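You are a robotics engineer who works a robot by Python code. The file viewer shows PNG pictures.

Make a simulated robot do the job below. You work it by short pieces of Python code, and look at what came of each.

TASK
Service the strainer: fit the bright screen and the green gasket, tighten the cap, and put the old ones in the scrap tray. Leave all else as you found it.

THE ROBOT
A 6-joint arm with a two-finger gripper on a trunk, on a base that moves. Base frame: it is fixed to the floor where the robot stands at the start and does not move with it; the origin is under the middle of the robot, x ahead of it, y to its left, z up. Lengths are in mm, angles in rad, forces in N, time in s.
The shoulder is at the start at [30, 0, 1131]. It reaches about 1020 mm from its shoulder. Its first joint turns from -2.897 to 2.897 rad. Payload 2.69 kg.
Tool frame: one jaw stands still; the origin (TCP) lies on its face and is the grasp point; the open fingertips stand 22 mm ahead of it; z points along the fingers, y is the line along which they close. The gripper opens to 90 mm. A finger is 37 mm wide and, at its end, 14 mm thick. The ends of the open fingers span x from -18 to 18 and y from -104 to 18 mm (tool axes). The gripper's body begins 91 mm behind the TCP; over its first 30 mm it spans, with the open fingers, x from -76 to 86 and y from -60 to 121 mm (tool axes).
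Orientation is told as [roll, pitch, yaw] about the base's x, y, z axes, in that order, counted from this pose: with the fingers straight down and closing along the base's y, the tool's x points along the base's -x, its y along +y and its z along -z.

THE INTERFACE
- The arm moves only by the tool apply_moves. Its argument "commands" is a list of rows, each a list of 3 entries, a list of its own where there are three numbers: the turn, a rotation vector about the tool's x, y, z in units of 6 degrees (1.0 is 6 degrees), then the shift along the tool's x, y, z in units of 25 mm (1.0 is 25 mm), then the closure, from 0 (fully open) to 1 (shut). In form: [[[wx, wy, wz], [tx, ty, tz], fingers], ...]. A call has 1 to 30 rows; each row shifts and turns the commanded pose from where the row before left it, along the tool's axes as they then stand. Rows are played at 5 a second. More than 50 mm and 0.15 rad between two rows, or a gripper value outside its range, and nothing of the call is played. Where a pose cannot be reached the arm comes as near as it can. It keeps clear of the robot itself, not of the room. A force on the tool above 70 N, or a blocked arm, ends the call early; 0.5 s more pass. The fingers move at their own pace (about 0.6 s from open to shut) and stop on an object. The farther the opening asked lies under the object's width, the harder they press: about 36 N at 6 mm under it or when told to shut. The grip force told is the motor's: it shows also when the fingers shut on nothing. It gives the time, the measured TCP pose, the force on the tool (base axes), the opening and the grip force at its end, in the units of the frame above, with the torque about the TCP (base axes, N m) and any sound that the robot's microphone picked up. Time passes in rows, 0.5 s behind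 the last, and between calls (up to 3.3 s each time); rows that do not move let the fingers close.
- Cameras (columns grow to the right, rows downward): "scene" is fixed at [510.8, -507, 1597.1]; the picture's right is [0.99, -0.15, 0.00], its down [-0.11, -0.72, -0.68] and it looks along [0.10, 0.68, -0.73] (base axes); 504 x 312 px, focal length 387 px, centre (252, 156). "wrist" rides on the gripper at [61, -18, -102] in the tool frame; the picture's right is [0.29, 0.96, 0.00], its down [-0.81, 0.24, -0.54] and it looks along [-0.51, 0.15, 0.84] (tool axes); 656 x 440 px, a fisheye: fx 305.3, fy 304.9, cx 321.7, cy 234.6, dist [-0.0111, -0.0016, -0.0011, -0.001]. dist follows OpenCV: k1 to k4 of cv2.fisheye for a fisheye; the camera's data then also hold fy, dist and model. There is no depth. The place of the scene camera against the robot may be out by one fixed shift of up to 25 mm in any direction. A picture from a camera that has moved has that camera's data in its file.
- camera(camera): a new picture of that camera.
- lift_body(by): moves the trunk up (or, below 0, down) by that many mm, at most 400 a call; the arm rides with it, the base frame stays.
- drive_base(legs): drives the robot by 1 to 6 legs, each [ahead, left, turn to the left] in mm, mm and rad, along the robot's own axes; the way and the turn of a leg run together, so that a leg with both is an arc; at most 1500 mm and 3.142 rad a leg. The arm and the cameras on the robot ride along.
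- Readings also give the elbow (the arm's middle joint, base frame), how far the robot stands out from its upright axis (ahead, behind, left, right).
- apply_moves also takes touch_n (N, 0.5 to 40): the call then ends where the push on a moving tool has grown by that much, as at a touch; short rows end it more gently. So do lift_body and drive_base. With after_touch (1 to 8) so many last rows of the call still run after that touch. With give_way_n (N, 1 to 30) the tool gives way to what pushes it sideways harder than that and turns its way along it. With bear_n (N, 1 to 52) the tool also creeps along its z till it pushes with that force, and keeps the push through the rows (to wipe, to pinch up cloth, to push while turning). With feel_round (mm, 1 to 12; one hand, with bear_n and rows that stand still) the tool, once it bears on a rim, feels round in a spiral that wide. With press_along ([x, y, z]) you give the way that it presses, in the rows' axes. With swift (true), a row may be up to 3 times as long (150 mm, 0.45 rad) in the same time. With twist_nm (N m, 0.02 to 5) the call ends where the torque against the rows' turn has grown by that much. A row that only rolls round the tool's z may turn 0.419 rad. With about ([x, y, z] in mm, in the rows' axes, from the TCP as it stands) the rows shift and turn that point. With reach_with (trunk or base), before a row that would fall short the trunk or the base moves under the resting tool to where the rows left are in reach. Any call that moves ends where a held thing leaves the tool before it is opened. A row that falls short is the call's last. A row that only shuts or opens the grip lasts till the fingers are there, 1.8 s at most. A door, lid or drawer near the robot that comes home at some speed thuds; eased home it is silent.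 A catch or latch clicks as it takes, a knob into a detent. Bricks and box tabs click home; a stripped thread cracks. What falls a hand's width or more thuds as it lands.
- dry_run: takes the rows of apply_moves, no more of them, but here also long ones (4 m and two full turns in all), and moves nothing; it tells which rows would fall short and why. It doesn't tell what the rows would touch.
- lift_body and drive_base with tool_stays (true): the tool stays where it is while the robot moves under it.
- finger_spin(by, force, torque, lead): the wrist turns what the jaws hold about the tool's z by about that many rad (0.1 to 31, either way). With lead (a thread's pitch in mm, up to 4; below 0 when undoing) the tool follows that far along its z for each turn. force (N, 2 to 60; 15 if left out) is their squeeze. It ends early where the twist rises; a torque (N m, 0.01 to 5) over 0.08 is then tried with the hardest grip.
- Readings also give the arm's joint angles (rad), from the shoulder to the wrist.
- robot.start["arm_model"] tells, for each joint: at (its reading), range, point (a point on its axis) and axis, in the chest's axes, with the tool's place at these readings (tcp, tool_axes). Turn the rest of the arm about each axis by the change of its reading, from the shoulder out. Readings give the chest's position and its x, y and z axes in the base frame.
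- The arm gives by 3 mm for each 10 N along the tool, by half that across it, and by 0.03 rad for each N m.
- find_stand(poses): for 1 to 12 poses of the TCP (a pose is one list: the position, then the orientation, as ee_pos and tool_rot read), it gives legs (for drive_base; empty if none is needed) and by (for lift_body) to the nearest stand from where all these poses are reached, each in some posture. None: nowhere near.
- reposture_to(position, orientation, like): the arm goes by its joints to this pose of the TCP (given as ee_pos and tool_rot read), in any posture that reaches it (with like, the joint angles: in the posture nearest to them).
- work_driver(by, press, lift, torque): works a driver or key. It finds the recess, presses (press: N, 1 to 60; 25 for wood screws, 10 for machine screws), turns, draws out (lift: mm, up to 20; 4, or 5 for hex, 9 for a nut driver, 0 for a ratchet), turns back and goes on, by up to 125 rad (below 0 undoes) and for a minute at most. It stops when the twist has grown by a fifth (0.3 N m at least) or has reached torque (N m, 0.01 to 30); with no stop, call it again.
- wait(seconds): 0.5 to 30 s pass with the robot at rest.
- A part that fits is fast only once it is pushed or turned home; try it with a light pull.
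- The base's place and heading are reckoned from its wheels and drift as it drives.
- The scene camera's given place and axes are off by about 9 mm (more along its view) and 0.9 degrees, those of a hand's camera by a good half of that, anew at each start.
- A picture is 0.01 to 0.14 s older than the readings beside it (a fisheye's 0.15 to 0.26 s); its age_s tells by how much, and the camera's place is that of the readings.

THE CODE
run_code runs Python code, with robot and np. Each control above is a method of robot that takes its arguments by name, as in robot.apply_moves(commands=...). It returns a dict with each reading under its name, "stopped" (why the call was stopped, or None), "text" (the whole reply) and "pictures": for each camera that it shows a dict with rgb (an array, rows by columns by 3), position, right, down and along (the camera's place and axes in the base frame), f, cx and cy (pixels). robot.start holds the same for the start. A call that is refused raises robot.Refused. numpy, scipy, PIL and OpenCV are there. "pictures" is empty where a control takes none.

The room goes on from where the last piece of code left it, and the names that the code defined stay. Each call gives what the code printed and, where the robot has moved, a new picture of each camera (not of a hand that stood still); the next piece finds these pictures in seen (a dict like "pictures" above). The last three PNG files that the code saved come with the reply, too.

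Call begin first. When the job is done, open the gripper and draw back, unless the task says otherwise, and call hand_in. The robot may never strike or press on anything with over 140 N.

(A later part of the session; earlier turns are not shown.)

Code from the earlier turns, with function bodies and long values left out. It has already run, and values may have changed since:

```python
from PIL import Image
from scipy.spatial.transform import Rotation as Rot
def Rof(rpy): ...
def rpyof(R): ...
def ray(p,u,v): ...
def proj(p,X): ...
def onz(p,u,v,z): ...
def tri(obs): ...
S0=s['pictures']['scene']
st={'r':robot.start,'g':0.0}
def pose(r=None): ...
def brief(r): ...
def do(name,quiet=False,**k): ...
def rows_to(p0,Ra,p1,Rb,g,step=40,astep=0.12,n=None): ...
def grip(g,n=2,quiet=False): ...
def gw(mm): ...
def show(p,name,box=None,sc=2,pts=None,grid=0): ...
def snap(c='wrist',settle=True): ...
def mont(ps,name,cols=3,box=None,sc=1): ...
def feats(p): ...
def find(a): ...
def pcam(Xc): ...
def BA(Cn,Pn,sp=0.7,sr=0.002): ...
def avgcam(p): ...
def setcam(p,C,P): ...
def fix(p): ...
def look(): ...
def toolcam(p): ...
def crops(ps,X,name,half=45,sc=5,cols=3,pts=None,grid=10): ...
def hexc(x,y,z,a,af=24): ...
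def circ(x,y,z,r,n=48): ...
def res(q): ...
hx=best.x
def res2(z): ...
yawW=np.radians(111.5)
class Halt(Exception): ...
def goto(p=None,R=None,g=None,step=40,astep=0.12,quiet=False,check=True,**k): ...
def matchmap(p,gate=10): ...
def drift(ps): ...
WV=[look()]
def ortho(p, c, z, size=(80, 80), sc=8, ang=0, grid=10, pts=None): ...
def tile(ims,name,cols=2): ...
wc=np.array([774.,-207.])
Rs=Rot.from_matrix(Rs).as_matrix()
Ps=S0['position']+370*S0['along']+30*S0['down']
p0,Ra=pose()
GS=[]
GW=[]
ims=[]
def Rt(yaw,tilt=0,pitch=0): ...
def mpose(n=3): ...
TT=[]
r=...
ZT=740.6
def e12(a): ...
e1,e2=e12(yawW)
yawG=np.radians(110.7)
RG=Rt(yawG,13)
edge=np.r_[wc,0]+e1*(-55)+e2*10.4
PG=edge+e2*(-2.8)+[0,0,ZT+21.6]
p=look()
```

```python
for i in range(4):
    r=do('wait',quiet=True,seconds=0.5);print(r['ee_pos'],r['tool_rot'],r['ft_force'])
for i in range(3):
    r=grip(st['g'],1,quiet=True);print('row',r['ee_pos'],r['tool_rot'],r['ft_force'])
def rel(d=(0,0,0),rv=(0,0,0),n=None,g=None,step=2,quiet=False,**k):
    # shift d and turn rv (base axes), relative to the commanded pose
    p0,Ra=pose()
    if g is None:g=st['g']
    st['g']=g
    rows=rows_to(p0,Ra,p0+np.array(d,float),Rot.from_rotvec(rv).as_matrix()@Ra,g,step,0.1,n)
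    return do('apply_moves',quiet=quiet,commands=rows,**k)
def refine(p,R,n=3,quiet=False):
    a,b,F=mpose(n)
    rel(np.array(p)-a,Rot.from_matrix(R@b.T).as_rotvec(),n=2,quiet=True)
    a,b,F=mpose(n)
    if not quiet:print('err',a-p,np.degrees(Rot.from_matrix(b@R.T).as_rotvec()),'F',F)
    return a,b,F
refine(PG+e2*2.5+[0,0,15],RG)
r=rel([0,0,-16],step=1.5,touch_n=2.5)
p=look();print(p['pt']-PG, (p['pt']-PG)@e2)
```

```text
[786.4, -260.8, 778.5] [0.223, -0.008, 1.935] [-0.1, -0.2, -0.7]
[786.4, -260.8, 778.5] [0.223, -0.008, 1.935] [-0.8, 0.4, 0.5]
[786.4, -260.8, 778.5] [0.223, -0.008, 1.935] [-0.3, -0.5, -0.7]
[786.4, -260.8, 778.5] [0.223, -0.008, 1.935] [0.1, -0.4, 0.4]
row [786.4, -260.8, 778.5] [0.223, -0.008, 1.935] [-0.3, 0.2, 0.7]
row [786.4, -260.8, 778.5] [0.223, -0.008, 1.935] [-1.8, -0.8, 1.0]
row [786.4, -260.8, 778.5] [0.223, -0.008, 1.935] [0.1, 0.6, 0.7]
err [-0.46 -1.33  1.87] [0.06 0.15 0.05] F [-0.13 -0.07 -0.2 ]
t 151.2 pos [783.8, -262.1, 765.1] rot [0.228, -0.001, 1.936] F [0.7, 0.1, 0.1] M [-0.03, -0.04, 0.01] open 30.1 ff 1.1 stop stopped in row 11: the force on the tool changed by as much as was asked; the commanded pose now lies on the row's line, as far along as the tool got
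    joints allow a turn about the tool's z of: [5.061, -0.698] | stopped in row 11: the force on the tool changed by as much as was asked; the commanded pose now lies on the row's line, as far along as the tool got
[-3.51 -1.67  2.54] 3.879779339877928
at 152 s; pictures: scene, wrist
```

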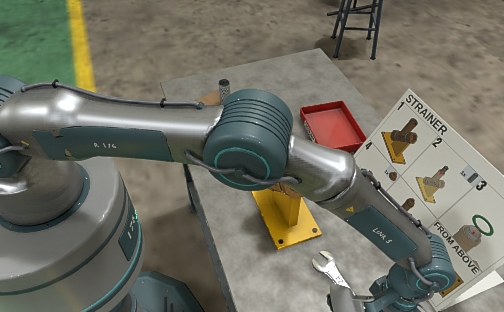

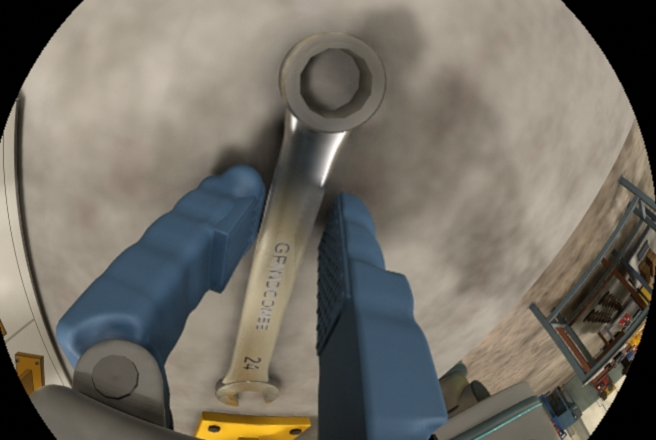

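```python
rel(-3.0*e2+[0,0,0.5],n=3)
rel([0,0,-1.2],n=3,g=gw(25))
rel([0,0,-1.0],n=2,g=gw(21))
grip(1,4)
Wg=look()
r=rel([0,0,30],n=6)
r=do('wait',seconds=1)
Wh=look();show(Wh,'a.png',sc=2,grid=20)
```

```text
t 152.8 pos [785.9, -260.0, 766.8] rot [0.229, -0.004, 1.936] F [0.0, 1.0, 0.5] M [0.0, 0.0, -0.02] open 30.1 ff 0.1 stop None
    joints allow a turn about the tool's z of: [5.061, -0.698]
t 153.8 pos [785.7, -262.1, 765.7] rot [0.231, -0.005, 1.936] F [-0.9, -0.2, 0.9] M [-0.02, -0.02, -0.02] open 24.7 ff 0.0 stop None
    joints allow a turn about the tool's z of: [5.061, -0.698]
t 154.5 pos [785.1, -262.9, 764.2] rot [0.231, 0.005, 1.932] F [0.1, 0.5, 2.6] M [-0.03, 0.08, -0.02] open 22.6 ff 12.9 stop None
    joints allow a turn about the tool's z of: [5.061, -0.698]
t 155.7 pos [785.4, -262.7, 764.1] rot [0.233, 0.006, 1.93] F [-1.0, -0.4, 2.4] M [0.09, 0.18, 0.04] open 22.2 ff 34.5 stop None
    mean force: [-0.98, -0.57, 1.86] | joints allow a turn about the tool's z of: [5.061, -0.698]
t 157.9 pos [786.1, -261.0, 794.5] rot [0.226, 0.003, 1.933] F [0.6, 0.3, -2.8] M [-0.16, -0.04, 0.02] open 22.2 ff 33.7 stop None
    joints allow a turn about the tool's z of: [5.061, -0.698]
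t 158.9 pos [786.0, -261.0, 794.4] rot [0.226, 0.003, 1.933] F [-0.3, -0.2, -2.4] M [-0.19, -0.05, -0.01] open 22.2 ff 34.2 stop None
    mean force: [-0.13, 0.15, -2.81]
at 159 s; pictures: scene, wrist, a.png
```

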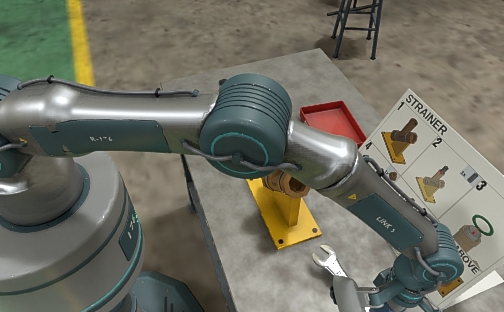

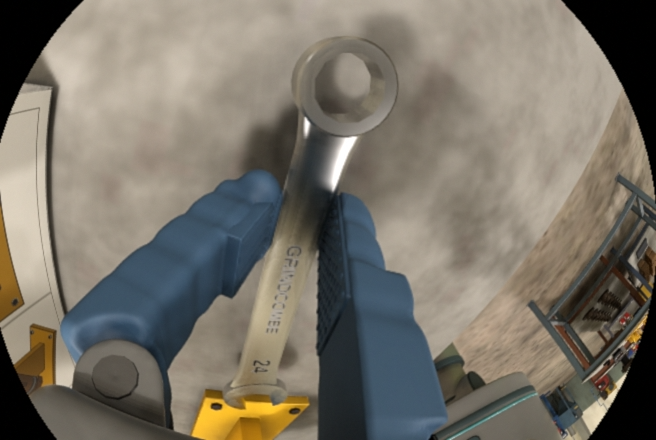

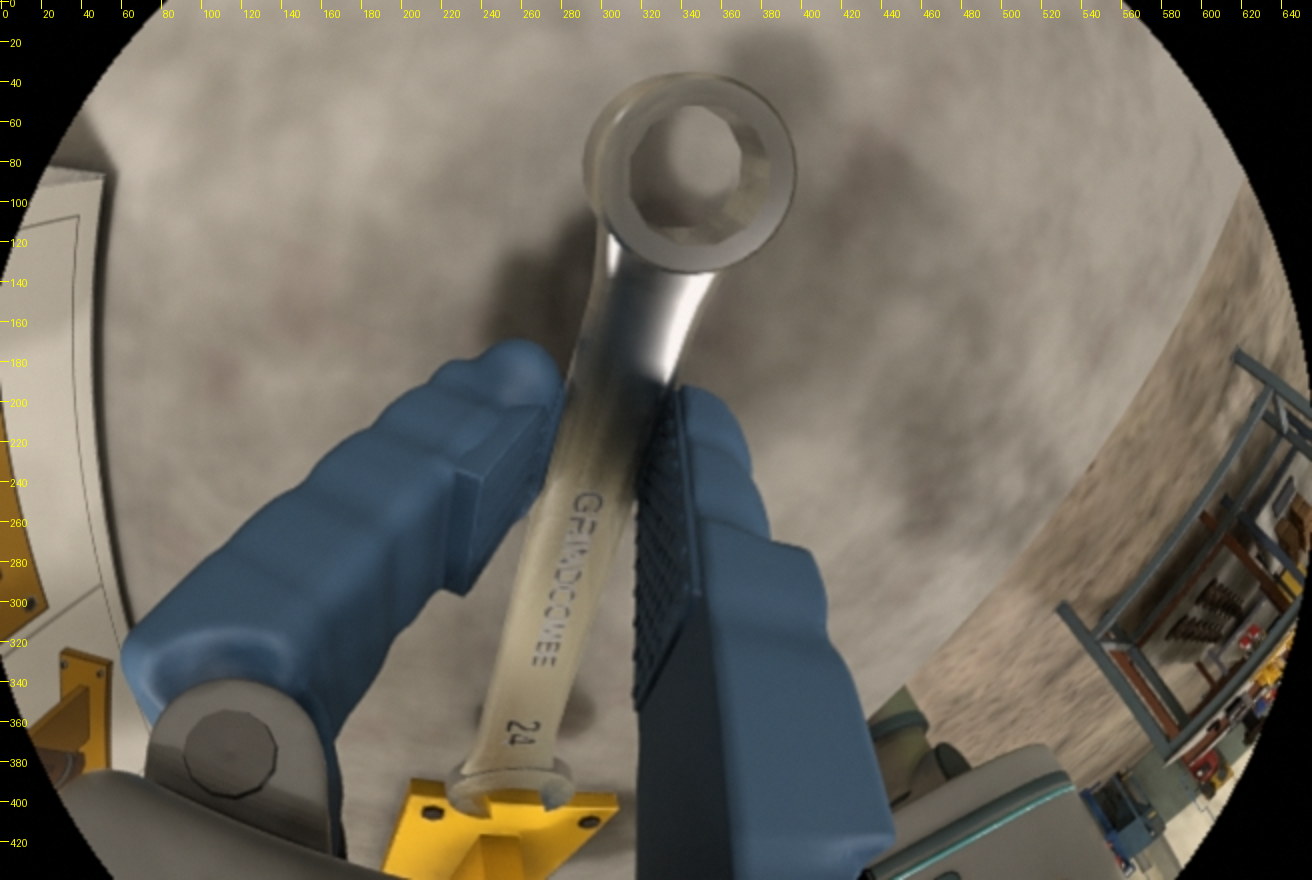

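```python
Wpre=p
ims=[]
for q in (Wpre,Wg,Wh):
    show(q,'a.png',(270,20,410,150),4,None,10);ims.append(Image.open('a.png').copy())
for q in (Wpre,Wg,Wh):
    show(q,'a.png',(205,340,298,426),6,None,10);ims.append(Image.open('a.png').copy())
tile(ims,'a.png',3)
rc=wc+(-119.5*e1+1.3*e2)[:2]
tile([ortho(q,rc,z,(60,60),7,yawW) for z in (750,756) for q in (WV[1],WV[3],Wpre)],'b.png',3)
for q in (WV[1],WV[3],Wpre):
    v=q['position']-np.r_[rc,750];print(v@e1,v@e2,v[2])
```

```text
50.53039666190856 -39.20421416949082 286.3622342610256
-0.11968893006791304 -29.168822921162793 194.76327707896996
-5.567117176078954 -33.88064628543354 113.5103948840175
at 159 s; pictures: a.png, b.png
```

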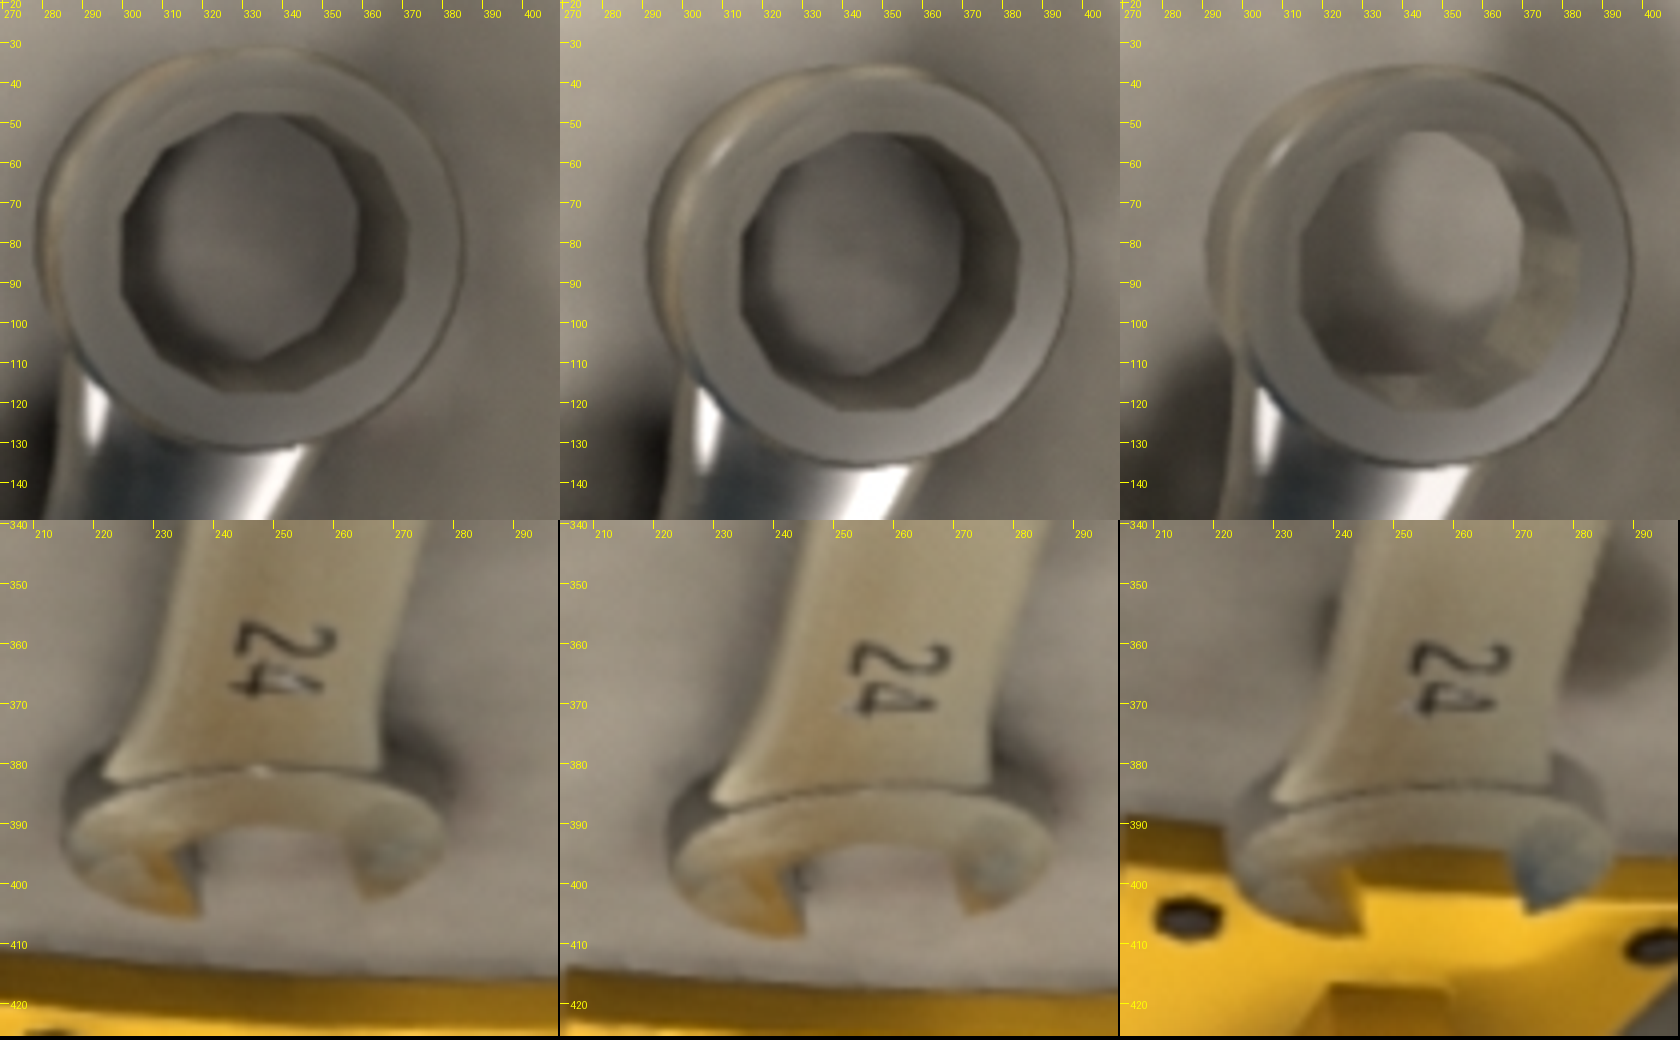

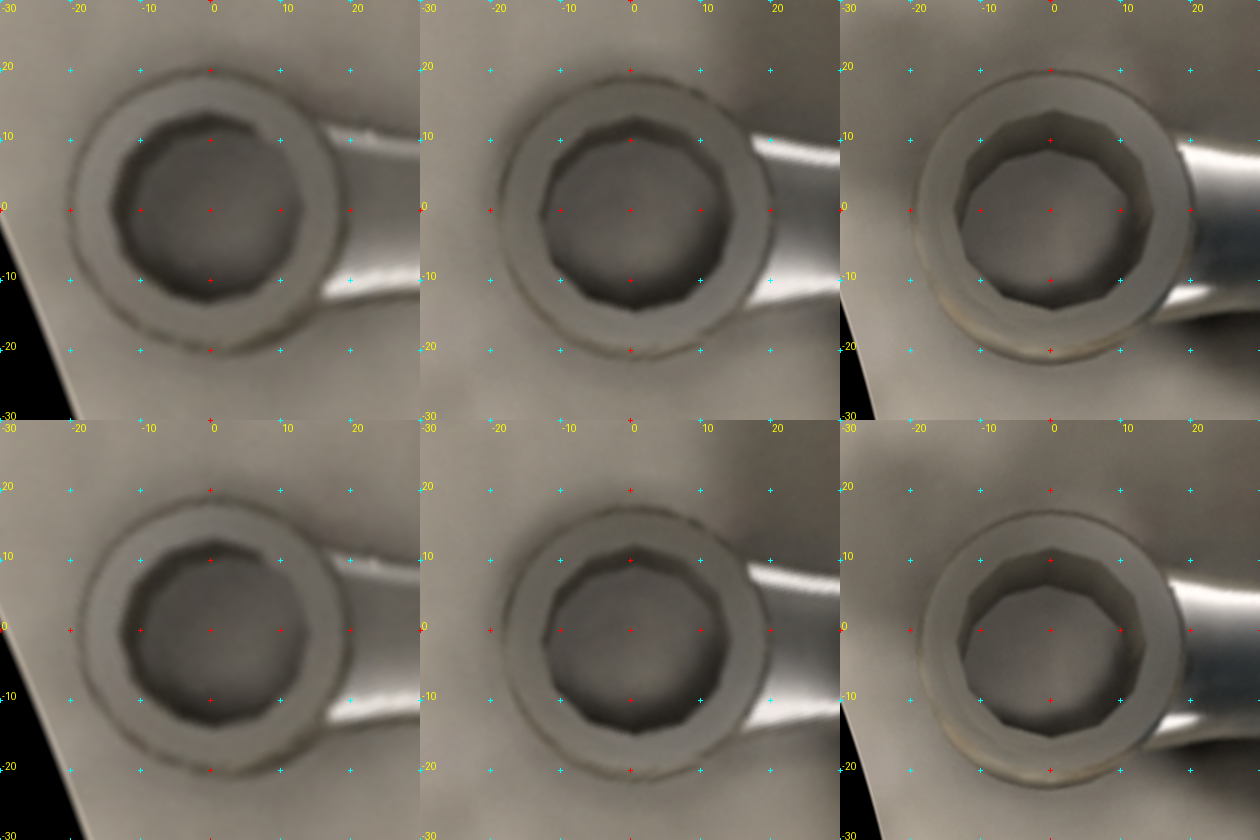

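```python
hc=np.array([730,-94.])
tile([ortho(q,hc,z,(80,80),6,yawW) for z in (747,751) for q in (WV[4],WV[5],Wpre,Wg)],'a.png',4)
goto(pose()[0]+[0,0,290],RG,quiet=True)
HV=[]
for yaw,P in ((1.53,(620,60,1085)),(1.0,(600,100,1085)),(0.3,(640,150,1085))):
    goto(P,Rt(yaw,13),quiet=True);HV.append(look());print(HV[-1]['pt'])
D=drift(HV)
h1=np.array([*(hx[:3]+D[:3]),hx[3]+D[5]/1000,24])
tile([ortho(q,h1[:2],h1[2],(60,60),8,0,pts=hexc(*h1)) for q in HV],'b.png',3)
```

```text
[ 620.7    59.33 1084.23]
[ 600.94  100.46 1084.45]
[ 638.23  151.55 1085.51]
n [77, 60, 100] drift at cap [-0.41 -0.88  0.1  -0.63  0.27 -0.54] res 0.2444583634471087
at 169 s; pictures: scene, wrist, a.png, b.png
```

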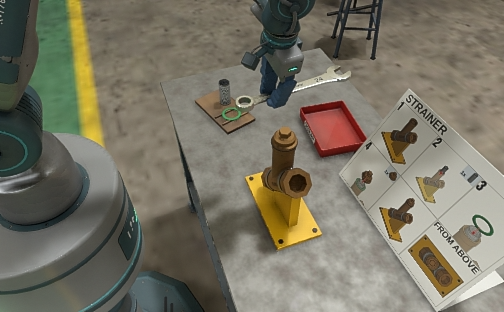

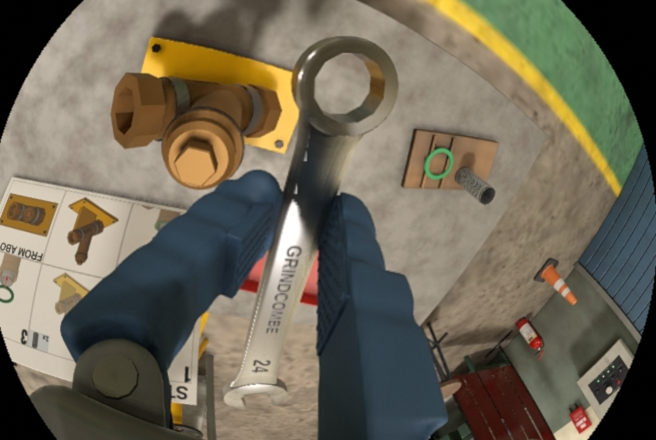

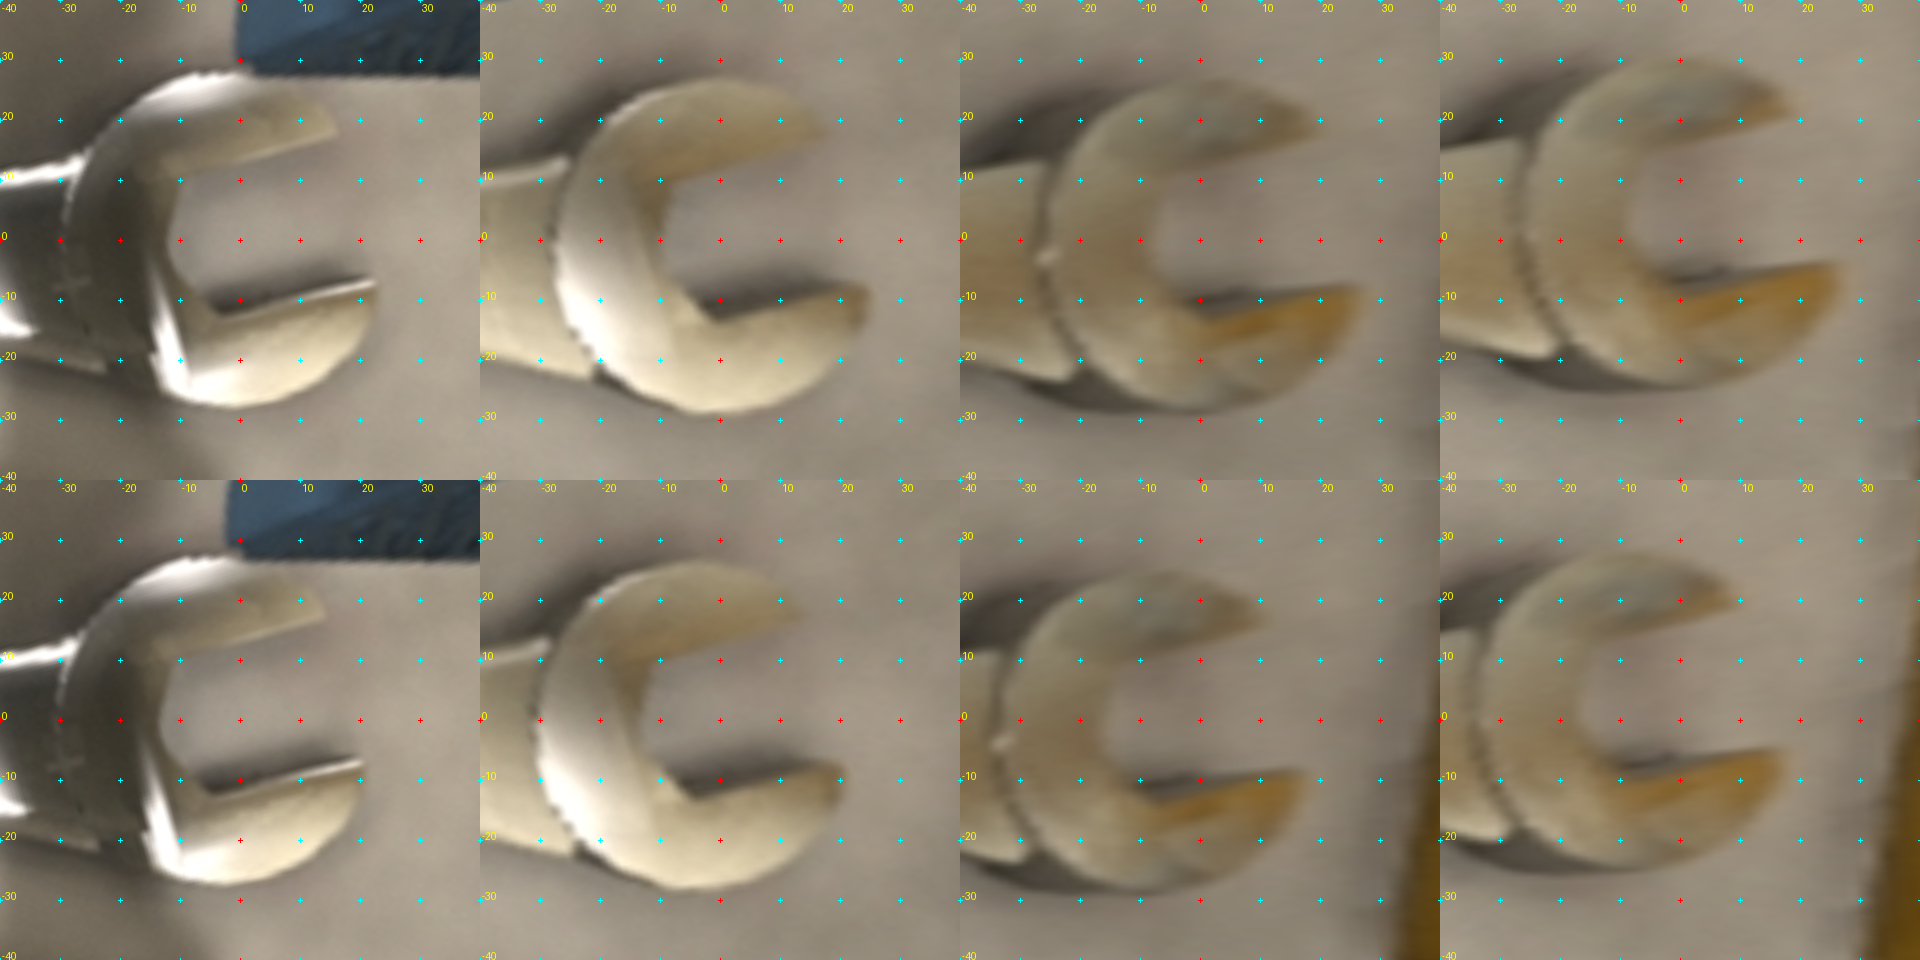

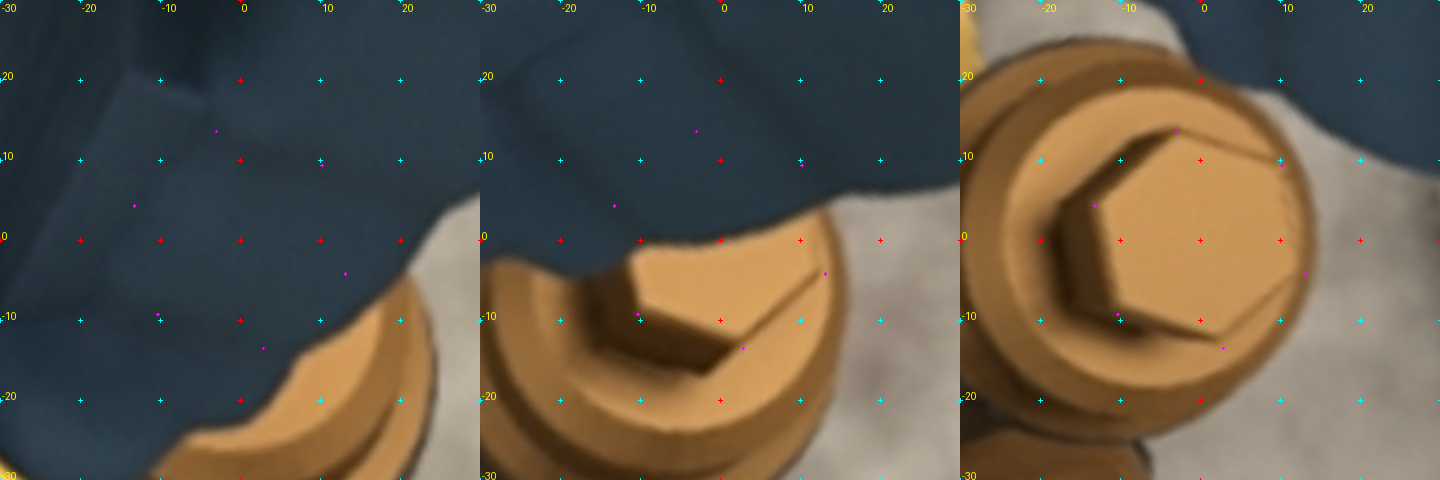

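```python
def Rz(a): return Rot.from_rotvec([0,0,a]).as_matrix()
seatW=np.r_[hc,ZT]+0.5*e1+4.7*e2
Jp=Wg['Rt'].T@(seatW-Wg['pt']);JR=Wg['Rt'].T@Rz(yawW+np.radians(13.8))
print(Jp)
CAP=np.array([663.7,92.2]);ZH=1009.3;ZS=997.2
def wpose(ang,back,z,lat=0):
    RJ=Rz(ang);R=RJ@JR.T
    return np.r_[CAP,z]+RJ@np.array([-back,lat,0])-R@Jp,R
jaw_pts=np.array([[x,y,9.0] for y in(-12.2,12.2) for x in (-7,0,6,12,18.5)]+[[-13.9,0,9]])
def jawview(p,ang,name='a.png',z=None):
    X=p['pt']+p['Rt']@Jp;RJ=p['Rt']@JR
    v=Rz(ang).T@(X-np.r_[CAP,ZS]);print('seat rel hex (along,lat,z over shoulder)',v,'rot',np.degrees(Rot.from_matrix(Rz(ang).T@RJ).as_rotvec()))
    pts=np.vstack([hexc(*CAP,ZH,ang),hexc(*CAP,ZS,ang),jaw_pts@RJ.T+X])
    show(p,name,(195,345,315,440),9,proj(p,pts),10)
A0=np.radians(102.2)
P,R=wpose(A0,45,1070);goto(P,R,quiet=True)
P,R=wpose(A0,45,1015);goto(P,R,quiet=True)
P,R=wpose(A0,45,1000);goto(P,R,step=5)
p=look();jawview(p,A0)
show(snap('scene',False),'b.png',(230,100,350,230),7)
```

```text
[-177.26   -7.62   20.19]
t 174.6 pos [663.9, -128.5, 1022.7] rot [0.236, 0.002, 1.52] F [0.2, 0.1, -3.1] M [-0.2, 0.07, 0.01] open 22.2 ff 34.5 stop None
    joints allow a turn about the tool's z of: [4.712, -1.222]
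seat rel hex (along,lat,z over shoulder) [-45.09  -1.45   3.25] rot [ 0.07 -0.25 -0.37]
at 175 s; pictures: scene, wrist, a.png, b.png
```

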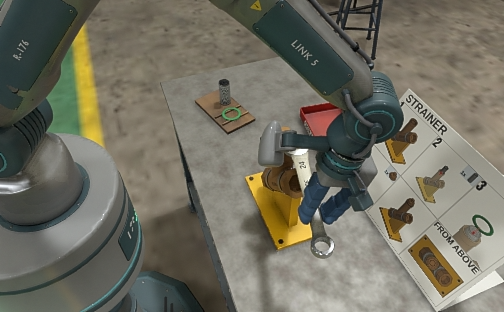

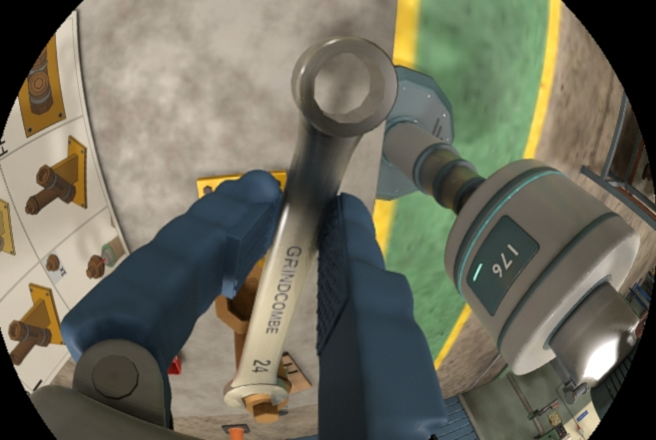

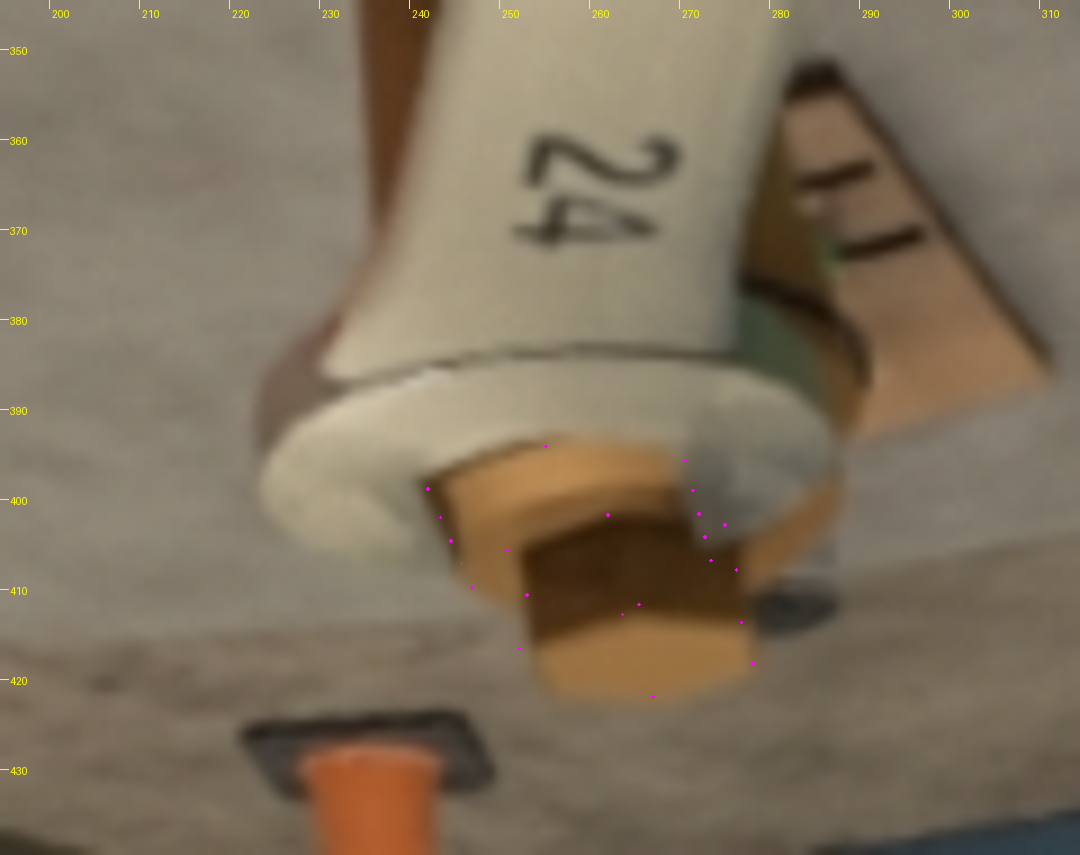

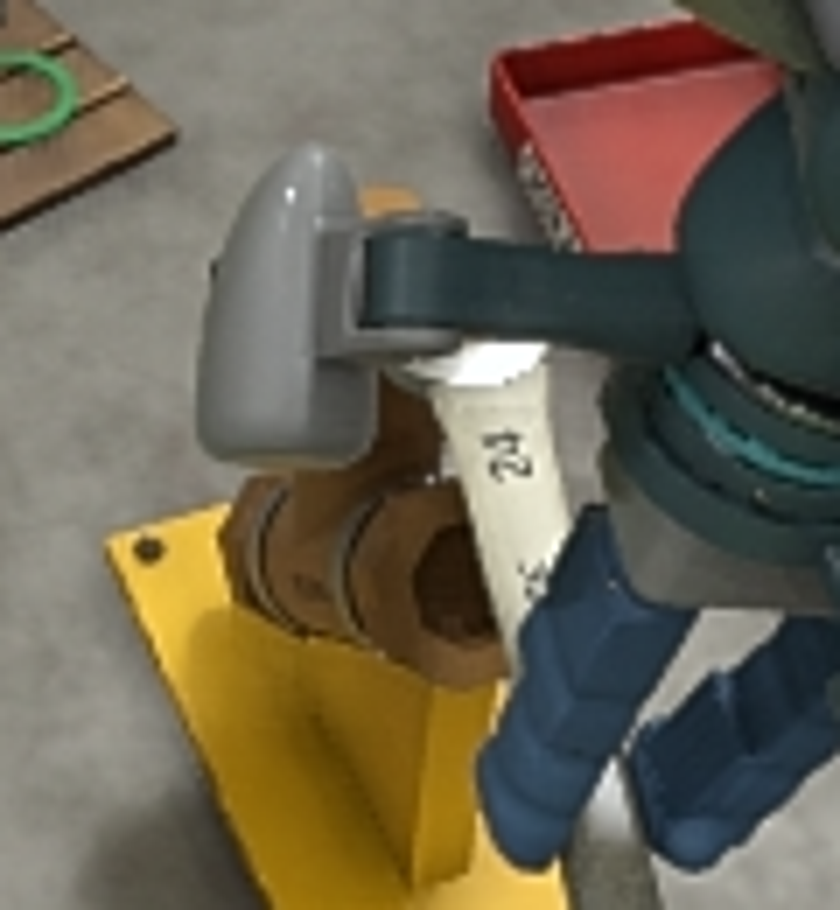

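```python
j1,j2=e12(A0)
r=rel(22*j1+2.0*j2+[0,0,-1.2],step=3,touch_n=3)
p=look();jawview(p,A0,'a.png')
```

```text
t 177.2 pos [658.8, -112.8, 1021.5] rot [0.236, 0.004, 1.52] F [0.4, -0.1, -1.7] M [-0.2, 0.04, 0.0] open 22.2 ff 34.4 stop stopped in row 8: the force on the tool changed by as much as was asked; the commanded pose now lies on the row's line, as far along as the tool got
    joints allow a turn about the tool's z of: [4.712, -1.222] | stopped in row 8: the force on the tool changed by as much as was asked; the commanded pose now lies on the row's line, as far along as the tool got
seat rel hex (along,lat,z over shoulder) [-28.11  -0.32   1.99] rot [ 0.05 -0.29 -0.47]
at 178 s; pictures: scene, wrist, a.png
```

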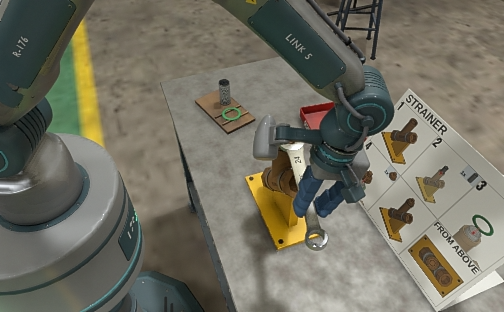

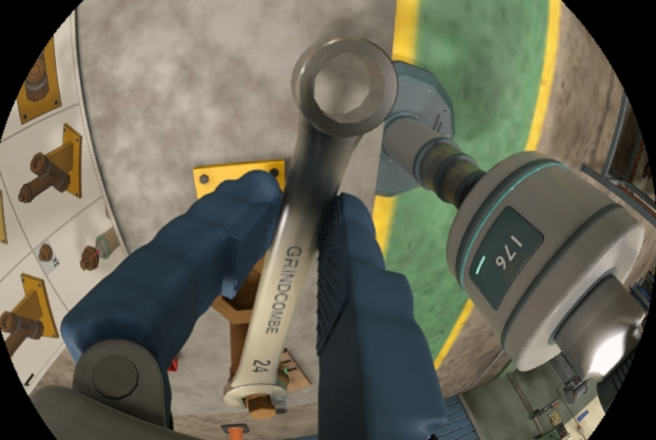

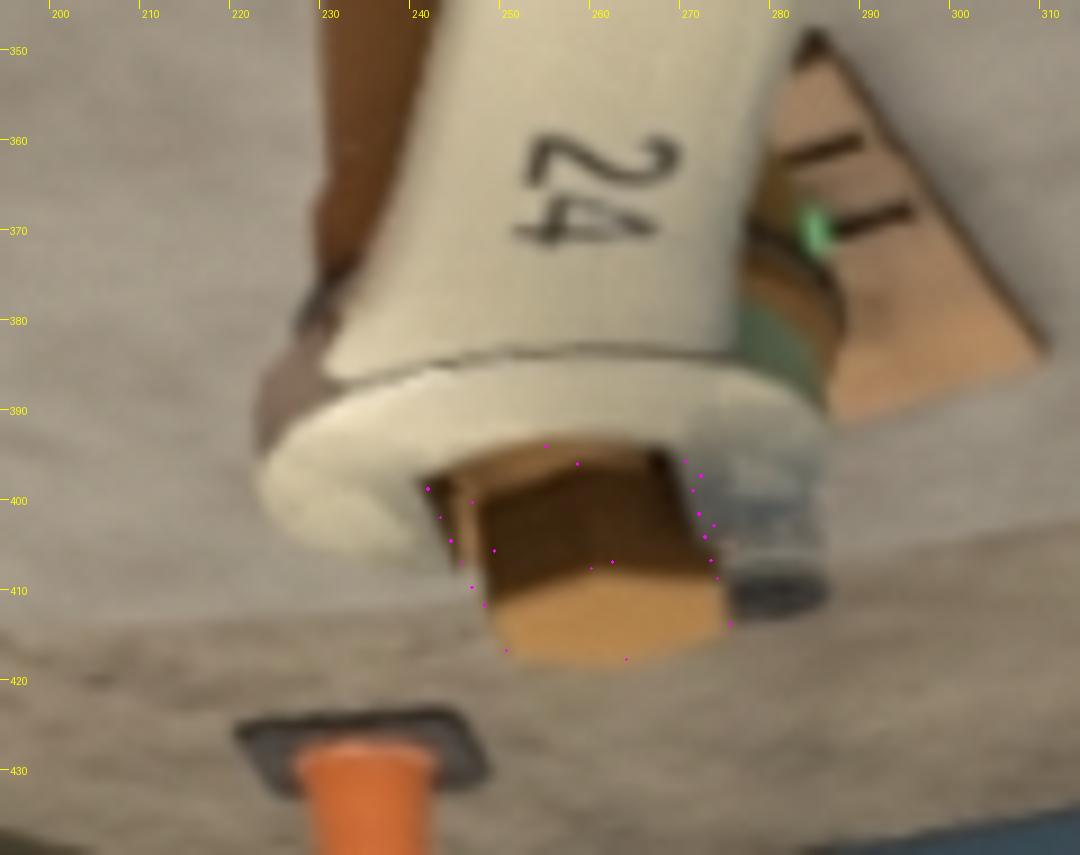

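```python
rel(1.0*j2,n=2,quiet=True)
r=rel(31*j1,step=2,touch_n=6)
p=look();jawview(p,A0,'a.png');brief(st['r'])
```

```text
t 180.4 pos [653.7, -102.3, 1020.9] rot [0.239, 0.005, 1.521] F [-0.9, -1.8, -2.9] M [-0.25, 0.11, 0.01] open 22.2 ff 34.7 stop stopped in row 8: the force on the tool changed by as much as was asked; the commanded pose now lies on the row's line, as far along as the tool got
    joints allow a turn about the tool's z of: [4.712, -1.222] | stopped in row 8: the force on the tool changed by as much as was asked; the commanded pose now lies on the row's line, as far along as the tool got
seat rel hex (along,lat,z over shoulder) [-17.68   2.98   1.68] rot [ 0.28 -0.14 -0.41]
t 180.9 pos [653.7, -102.3, 1020.9] rot [0.239, 0.005, 1.521] F [-1.7, -1.9, -3.1] M [-0.26, 0.12, 0.02] open 22.2 ff 34.2 stop None
    mean force: [-0.57, -0.85, -3.22]
at 181 s; pictures: scene, wrist, a.png
```

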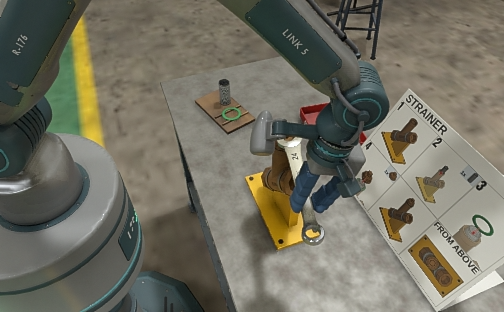

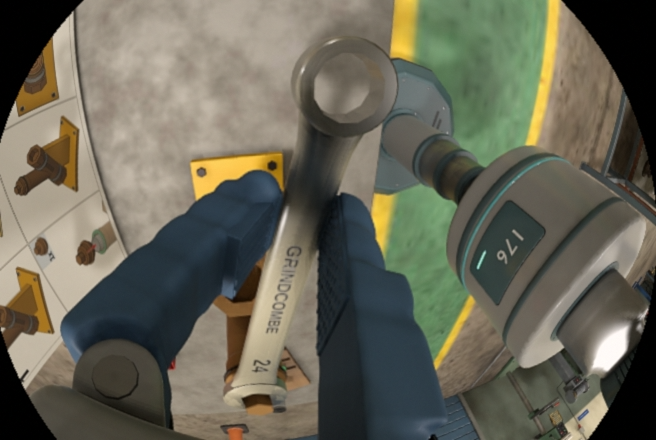

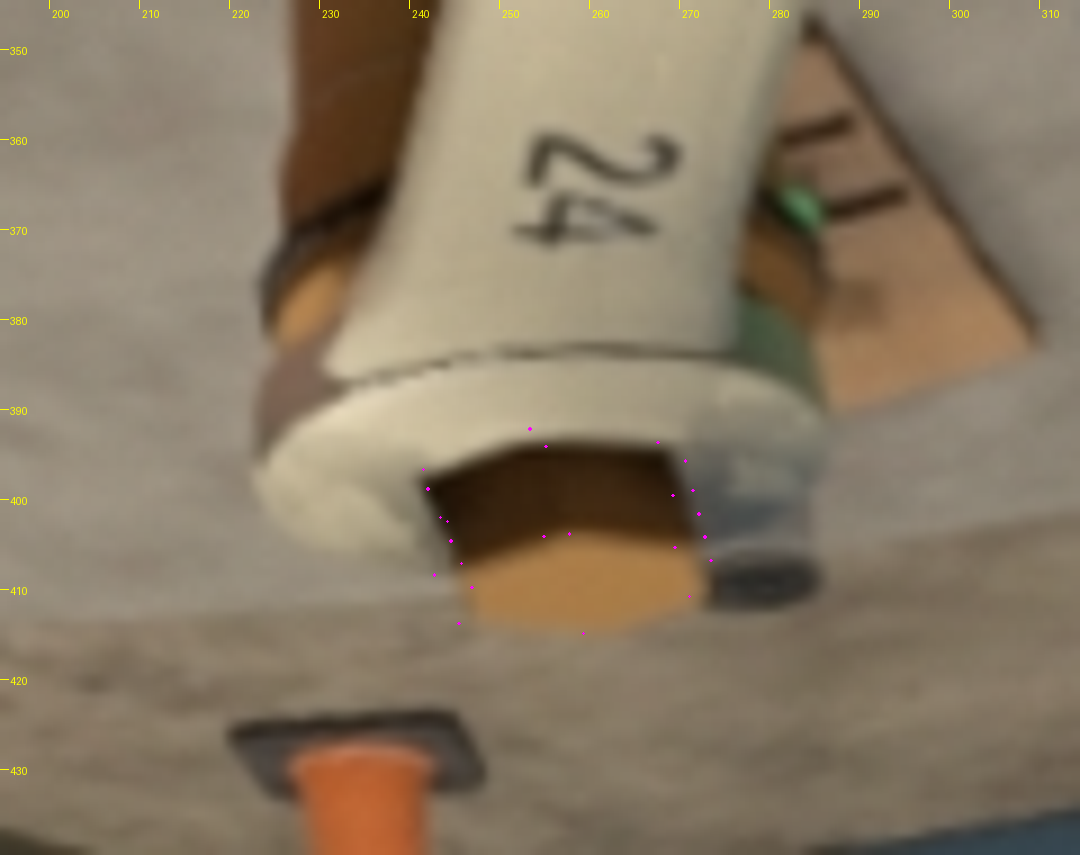

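```python
def FM(n=3):
    F=[];M=[]
    for i in range(n):
        r=do('wait',quiet=True,seconds=0.5);F.append(r['mean force']);M.append(r['moment'])
    return np.mean(F,0),np.mean(M,0)
def turn_about(C,rv,d=(0,0,0),n=2,quiet=True,**k):
    p0,Ra=pose();rows=[];R=Ra.copy();pp=p0.copy()
    rv=np.array(rv,float);d=np.array(d,float)
    for i in range(1,n+1):
        Q=Rot.from_rotvec(rv*i/n).as_matrix();pn=C+Q@(p0-C)+d*i/n;Rn=Q@Ra
        rows.append([list(map(float,Rot.from_matrix(R.T@Rn).as_rotvec()/np.radians(6))),list(map(float,R.T@(pn-pp)/25)),float(st['g'])]);R=Rn;pp=pn
    return do('apply_moves',quiet=quiet,commands=rows,**k)
def hexFM(n=3):
    F,M=FM(n);p0,R=pose();F=F-[0,0,-2.8];M=M-np.cross(R@np.array([-68,-12,14])/1000,[0,0,-2.8])
    Mh=M+np.cross((p0-np.r_[CAP,1003])/1000,F)
    return F,M,Mh
C3=np.r_[CAP,1003]
np.set_printoptions(precision=3,suppress=True)
print(0,hexFM())
tot=0
for a in (1,1,-2,-1,-1,2):
    turn_about(C3,[0,0,np.radians(a)]);tot+=a;print(tot,hexFM(),st['r']['tool_rot'],st['r']['ee_pos'])
```

```text
0 (array([-0.643, -0.97 ,  0.11 ]), array([-0.061,  0.123, -0.013]), array([-0.065,  0.113, -0.129]))
1 (array([-1.233, -0.63 ,  0.187]), array([-0.047,  0.204,  0.023]), array([-0.072,  0.182, -0.214])) [0.239, 0.003, 1.538] [658.0, -102.9, 1021.1]
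2 (array([-1.15 , -0.56 ,  0.407]), array([ 0.014,  0.261, -0.027]), array([-0.056,  0.242, -0.25 ])) [0.236, -0.002, 1.559] [661.6, -102.6, 1020.6]
0 (array([0.523, 0.353, 0.25 ]), array([ 0.056, -0.026, -0.057]), array([ 0.   , -0.014,  0.043])) [0.235, -0.001, 1.524] [655.3, -103.2, 1021.4]
-1 (array([ 0.583, -0.74 ,  1.057]), array([ 0.199,  0.058, -0.08 ]), array([0.005, 0.082, 0.044])) [0.231, -0.003, 1.508] [651.1, -104.2, 1021.7]
-2 (array([ 2.187, -1.7  ,  1.557]), array([ 0.208,  0.194, -0.073]), array([-0.063,  0.259,  0.378])) [0.237, 0.001, 1.489] [647.8, -101.8, 1021.2]
0 (array([0.47, 0.62, 0.63]), array([ 0.146, -0.013, -0.06 ]), array([0.012, 0.001, 0.026])) [0.235, 0.001, 1.523] [655.5, -101.3, 1022.0]
at 197 s; pictures: scene, wrist
```

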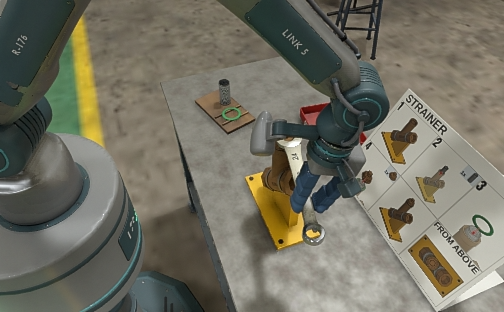

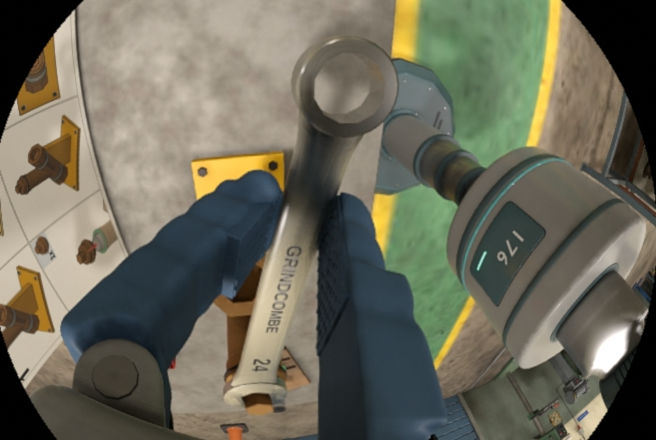

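```python
turn_about(C3,np.radians(1.5)*j1+[0,0,np.radians(-0.4)]);print(hexFM())
r=rel(20*j1,step=2,touch_n=8)
print(hexFM())
p=look();jawview(p,A0,'a.png')
```

```text
(array([0.797, 0.347, 1.257]), array([ 0.225, -0.043, -0.157]), array([-0.027, -0.013, -0.005]))
t 202.0 pos [649.8, -86.7, 1021.6] rot [0.257, 0.013, 1.511] F [0.9, -3.0, -2.1] M [-0.07, -0.01, -0.24] open 21.9 ff 33.8 stop stopped in row 10: the force on the tool changed by as much as was asked; the commanded pose now lies on the row's line, as far along as the tool got
    joints allow a turn about the tool's z of: [4.538, -1.222] | stopped in row 10: the force on the tool changed by as much as was asked; the commanded pose now lies on the row's line, as far along as the tool got
(array([ 0.857, -3.873,  0.773]), array([ 0.052, -0.02 , -0.203]), array([-0.011,  0.008,  0.003]))
seat rel hex (along,lat,z over shoulder) [-2.589  3.073  1.909] rot [ 1.319 -0.235 -0.693]
at 204 s; pictures: scene, wrist, a.png
```

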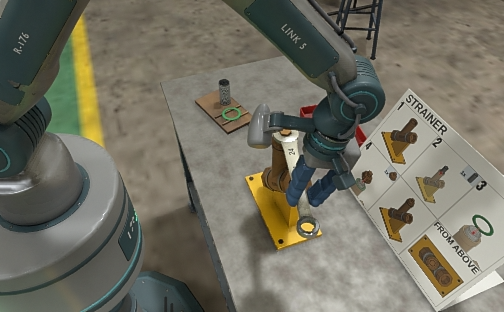

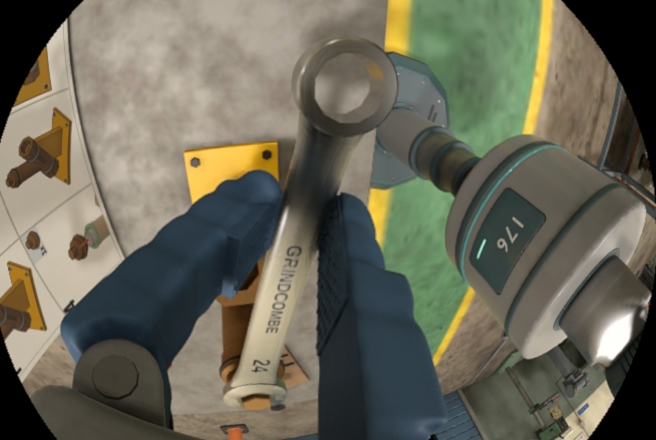

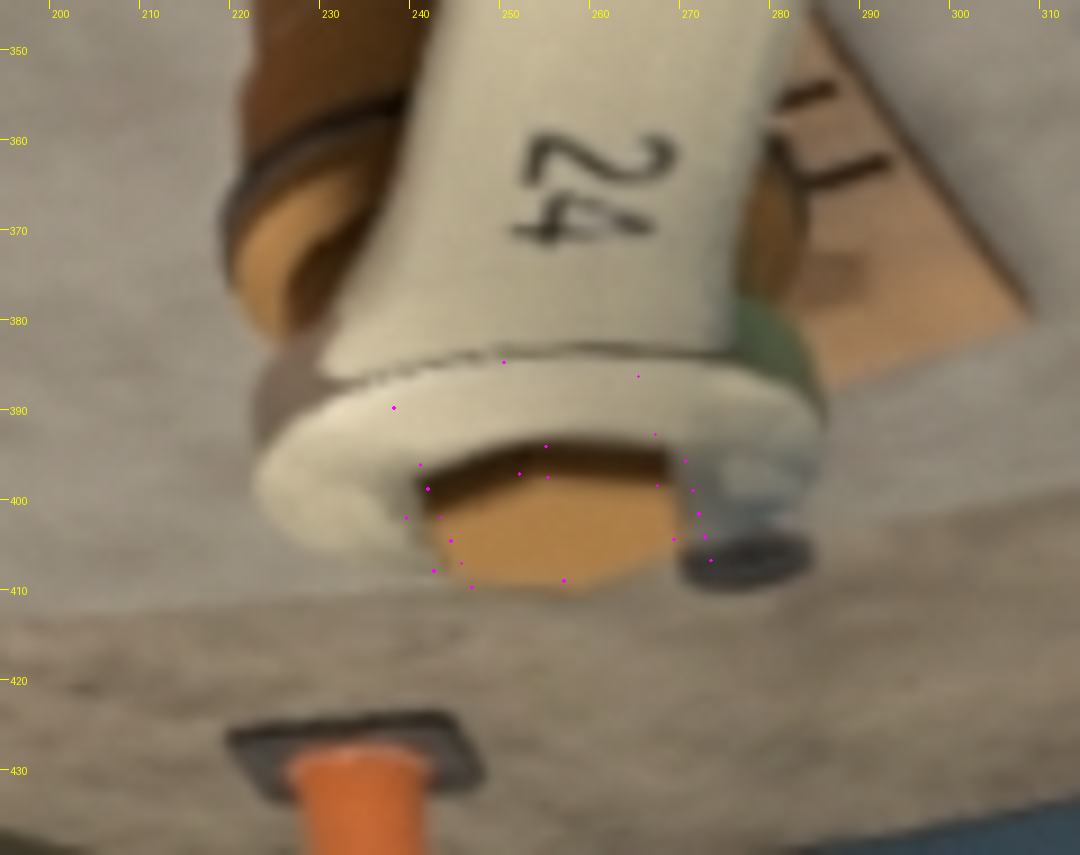

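```python
Pseat,Rseat=p['pt'].copy(),p['Rt'].copy()
Jp2=Rseat.T@(np.r_[CAP,ZS+1.0]-Pseat);print(Jp,Jp2)
LOG=[];tot=0;peak=0
for i in range(14):
    r=turn_about(C3,[0,0,np.radians(1)],n=2);tot+=1
    F,M,Mh=hexFM(1);LOG.append((tot,Mh[2]));ex=r['text'].split('\n')[-1]
    print(tot,'yaw %.1f'%np.degrees(st['r']['tool_rot'][2]),'F',F,'Mh',Mh,st['r']['opening'],r['stopped'],[l for l in r['text'].split('\n') if 'sound' in l or 'heard' in l])
    peak=max(peak,-Mh[2])
    if np.linalg.norm(F)>45 or r['stopped'] or (peak>1 and -Mh[2]<0.5*peak):break
p=look();jawview(p,A0,'a.png')
```

```text
[-177.258   -7.616   20.191] [-180.576  -10.043   20.465]
1 yaw 87.7 F [ 0.09 -4.43  1.08] Mh [ 0.021 -0.007 -0.026] 21.9 None []
2 yaw 88.8 F [-0.98 -4.35  1.16] Mh [ 0.059 -0.195 -0.332] 21.9 None []
3 yaw 89.7 F [-1.53 -4.22  1.14] Mh [ 0.087 -0.178 -0.466] 21.9 None []
4 yaw 90.6 F [-0.97 -4.61  1.52] Mh [ 0.028 -0.077 -0.415] 21.9 None []
5 yaw 91.6 F [-0.98 -7.17  1.59] Mh [ 0.032 -0.039 -0.408] 21.9 None []
6 yaw 92.6 F [ 0.27 -5.03  0.98] Mh [ 0.07  -0.083 -0.165] 21.9 None []
7 yaw 93.5 F [ 0.08 -4.22  1.02] Mh [ 0.031 -0.078 -0.29 ] 21.9 None []
8 yaw 94.4 F [ 0.09 -4.96  0.95] Mh [ 0.103 -0.096 -0.363] 21.9 None []
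9 yaw 95.4 F [ 0.47 -6.19  1.53] Mh [ 0.007 -0.065 -0.335] 21.9 None []
10 yaw 96.7 F [ 0.   -6.46  0.85] Mh [ 0.138 -0.054 -0.425] 21.9 None []
11 yaw 97.7 F [-0.82 -5.66  1.26] Mh [ 0.098 -0.055 -0.392] 21.9 None []
12 yaw 98.7 F [-0.47 -5.39  0.81] Mh [ 0.121 -0.071 -0.328] 21.9 None []
13 yaw 99.7 F [-0.03 -6.88  1.24] Mh [ 0.094 -0.035 -0.262] 21.9 None []
14 yaw 100.7 F [ 0.54 -6.92  1.05] Mh [ 0.125 -0.048 -0.29 ] 21.9 None []
seat rel hex (along,lat,z over shoulder) [-2.674  2.389  1.331] rot [ 1.277  0.247 13.173]
at 223 s; pictures: scene, wrist, a.png
```

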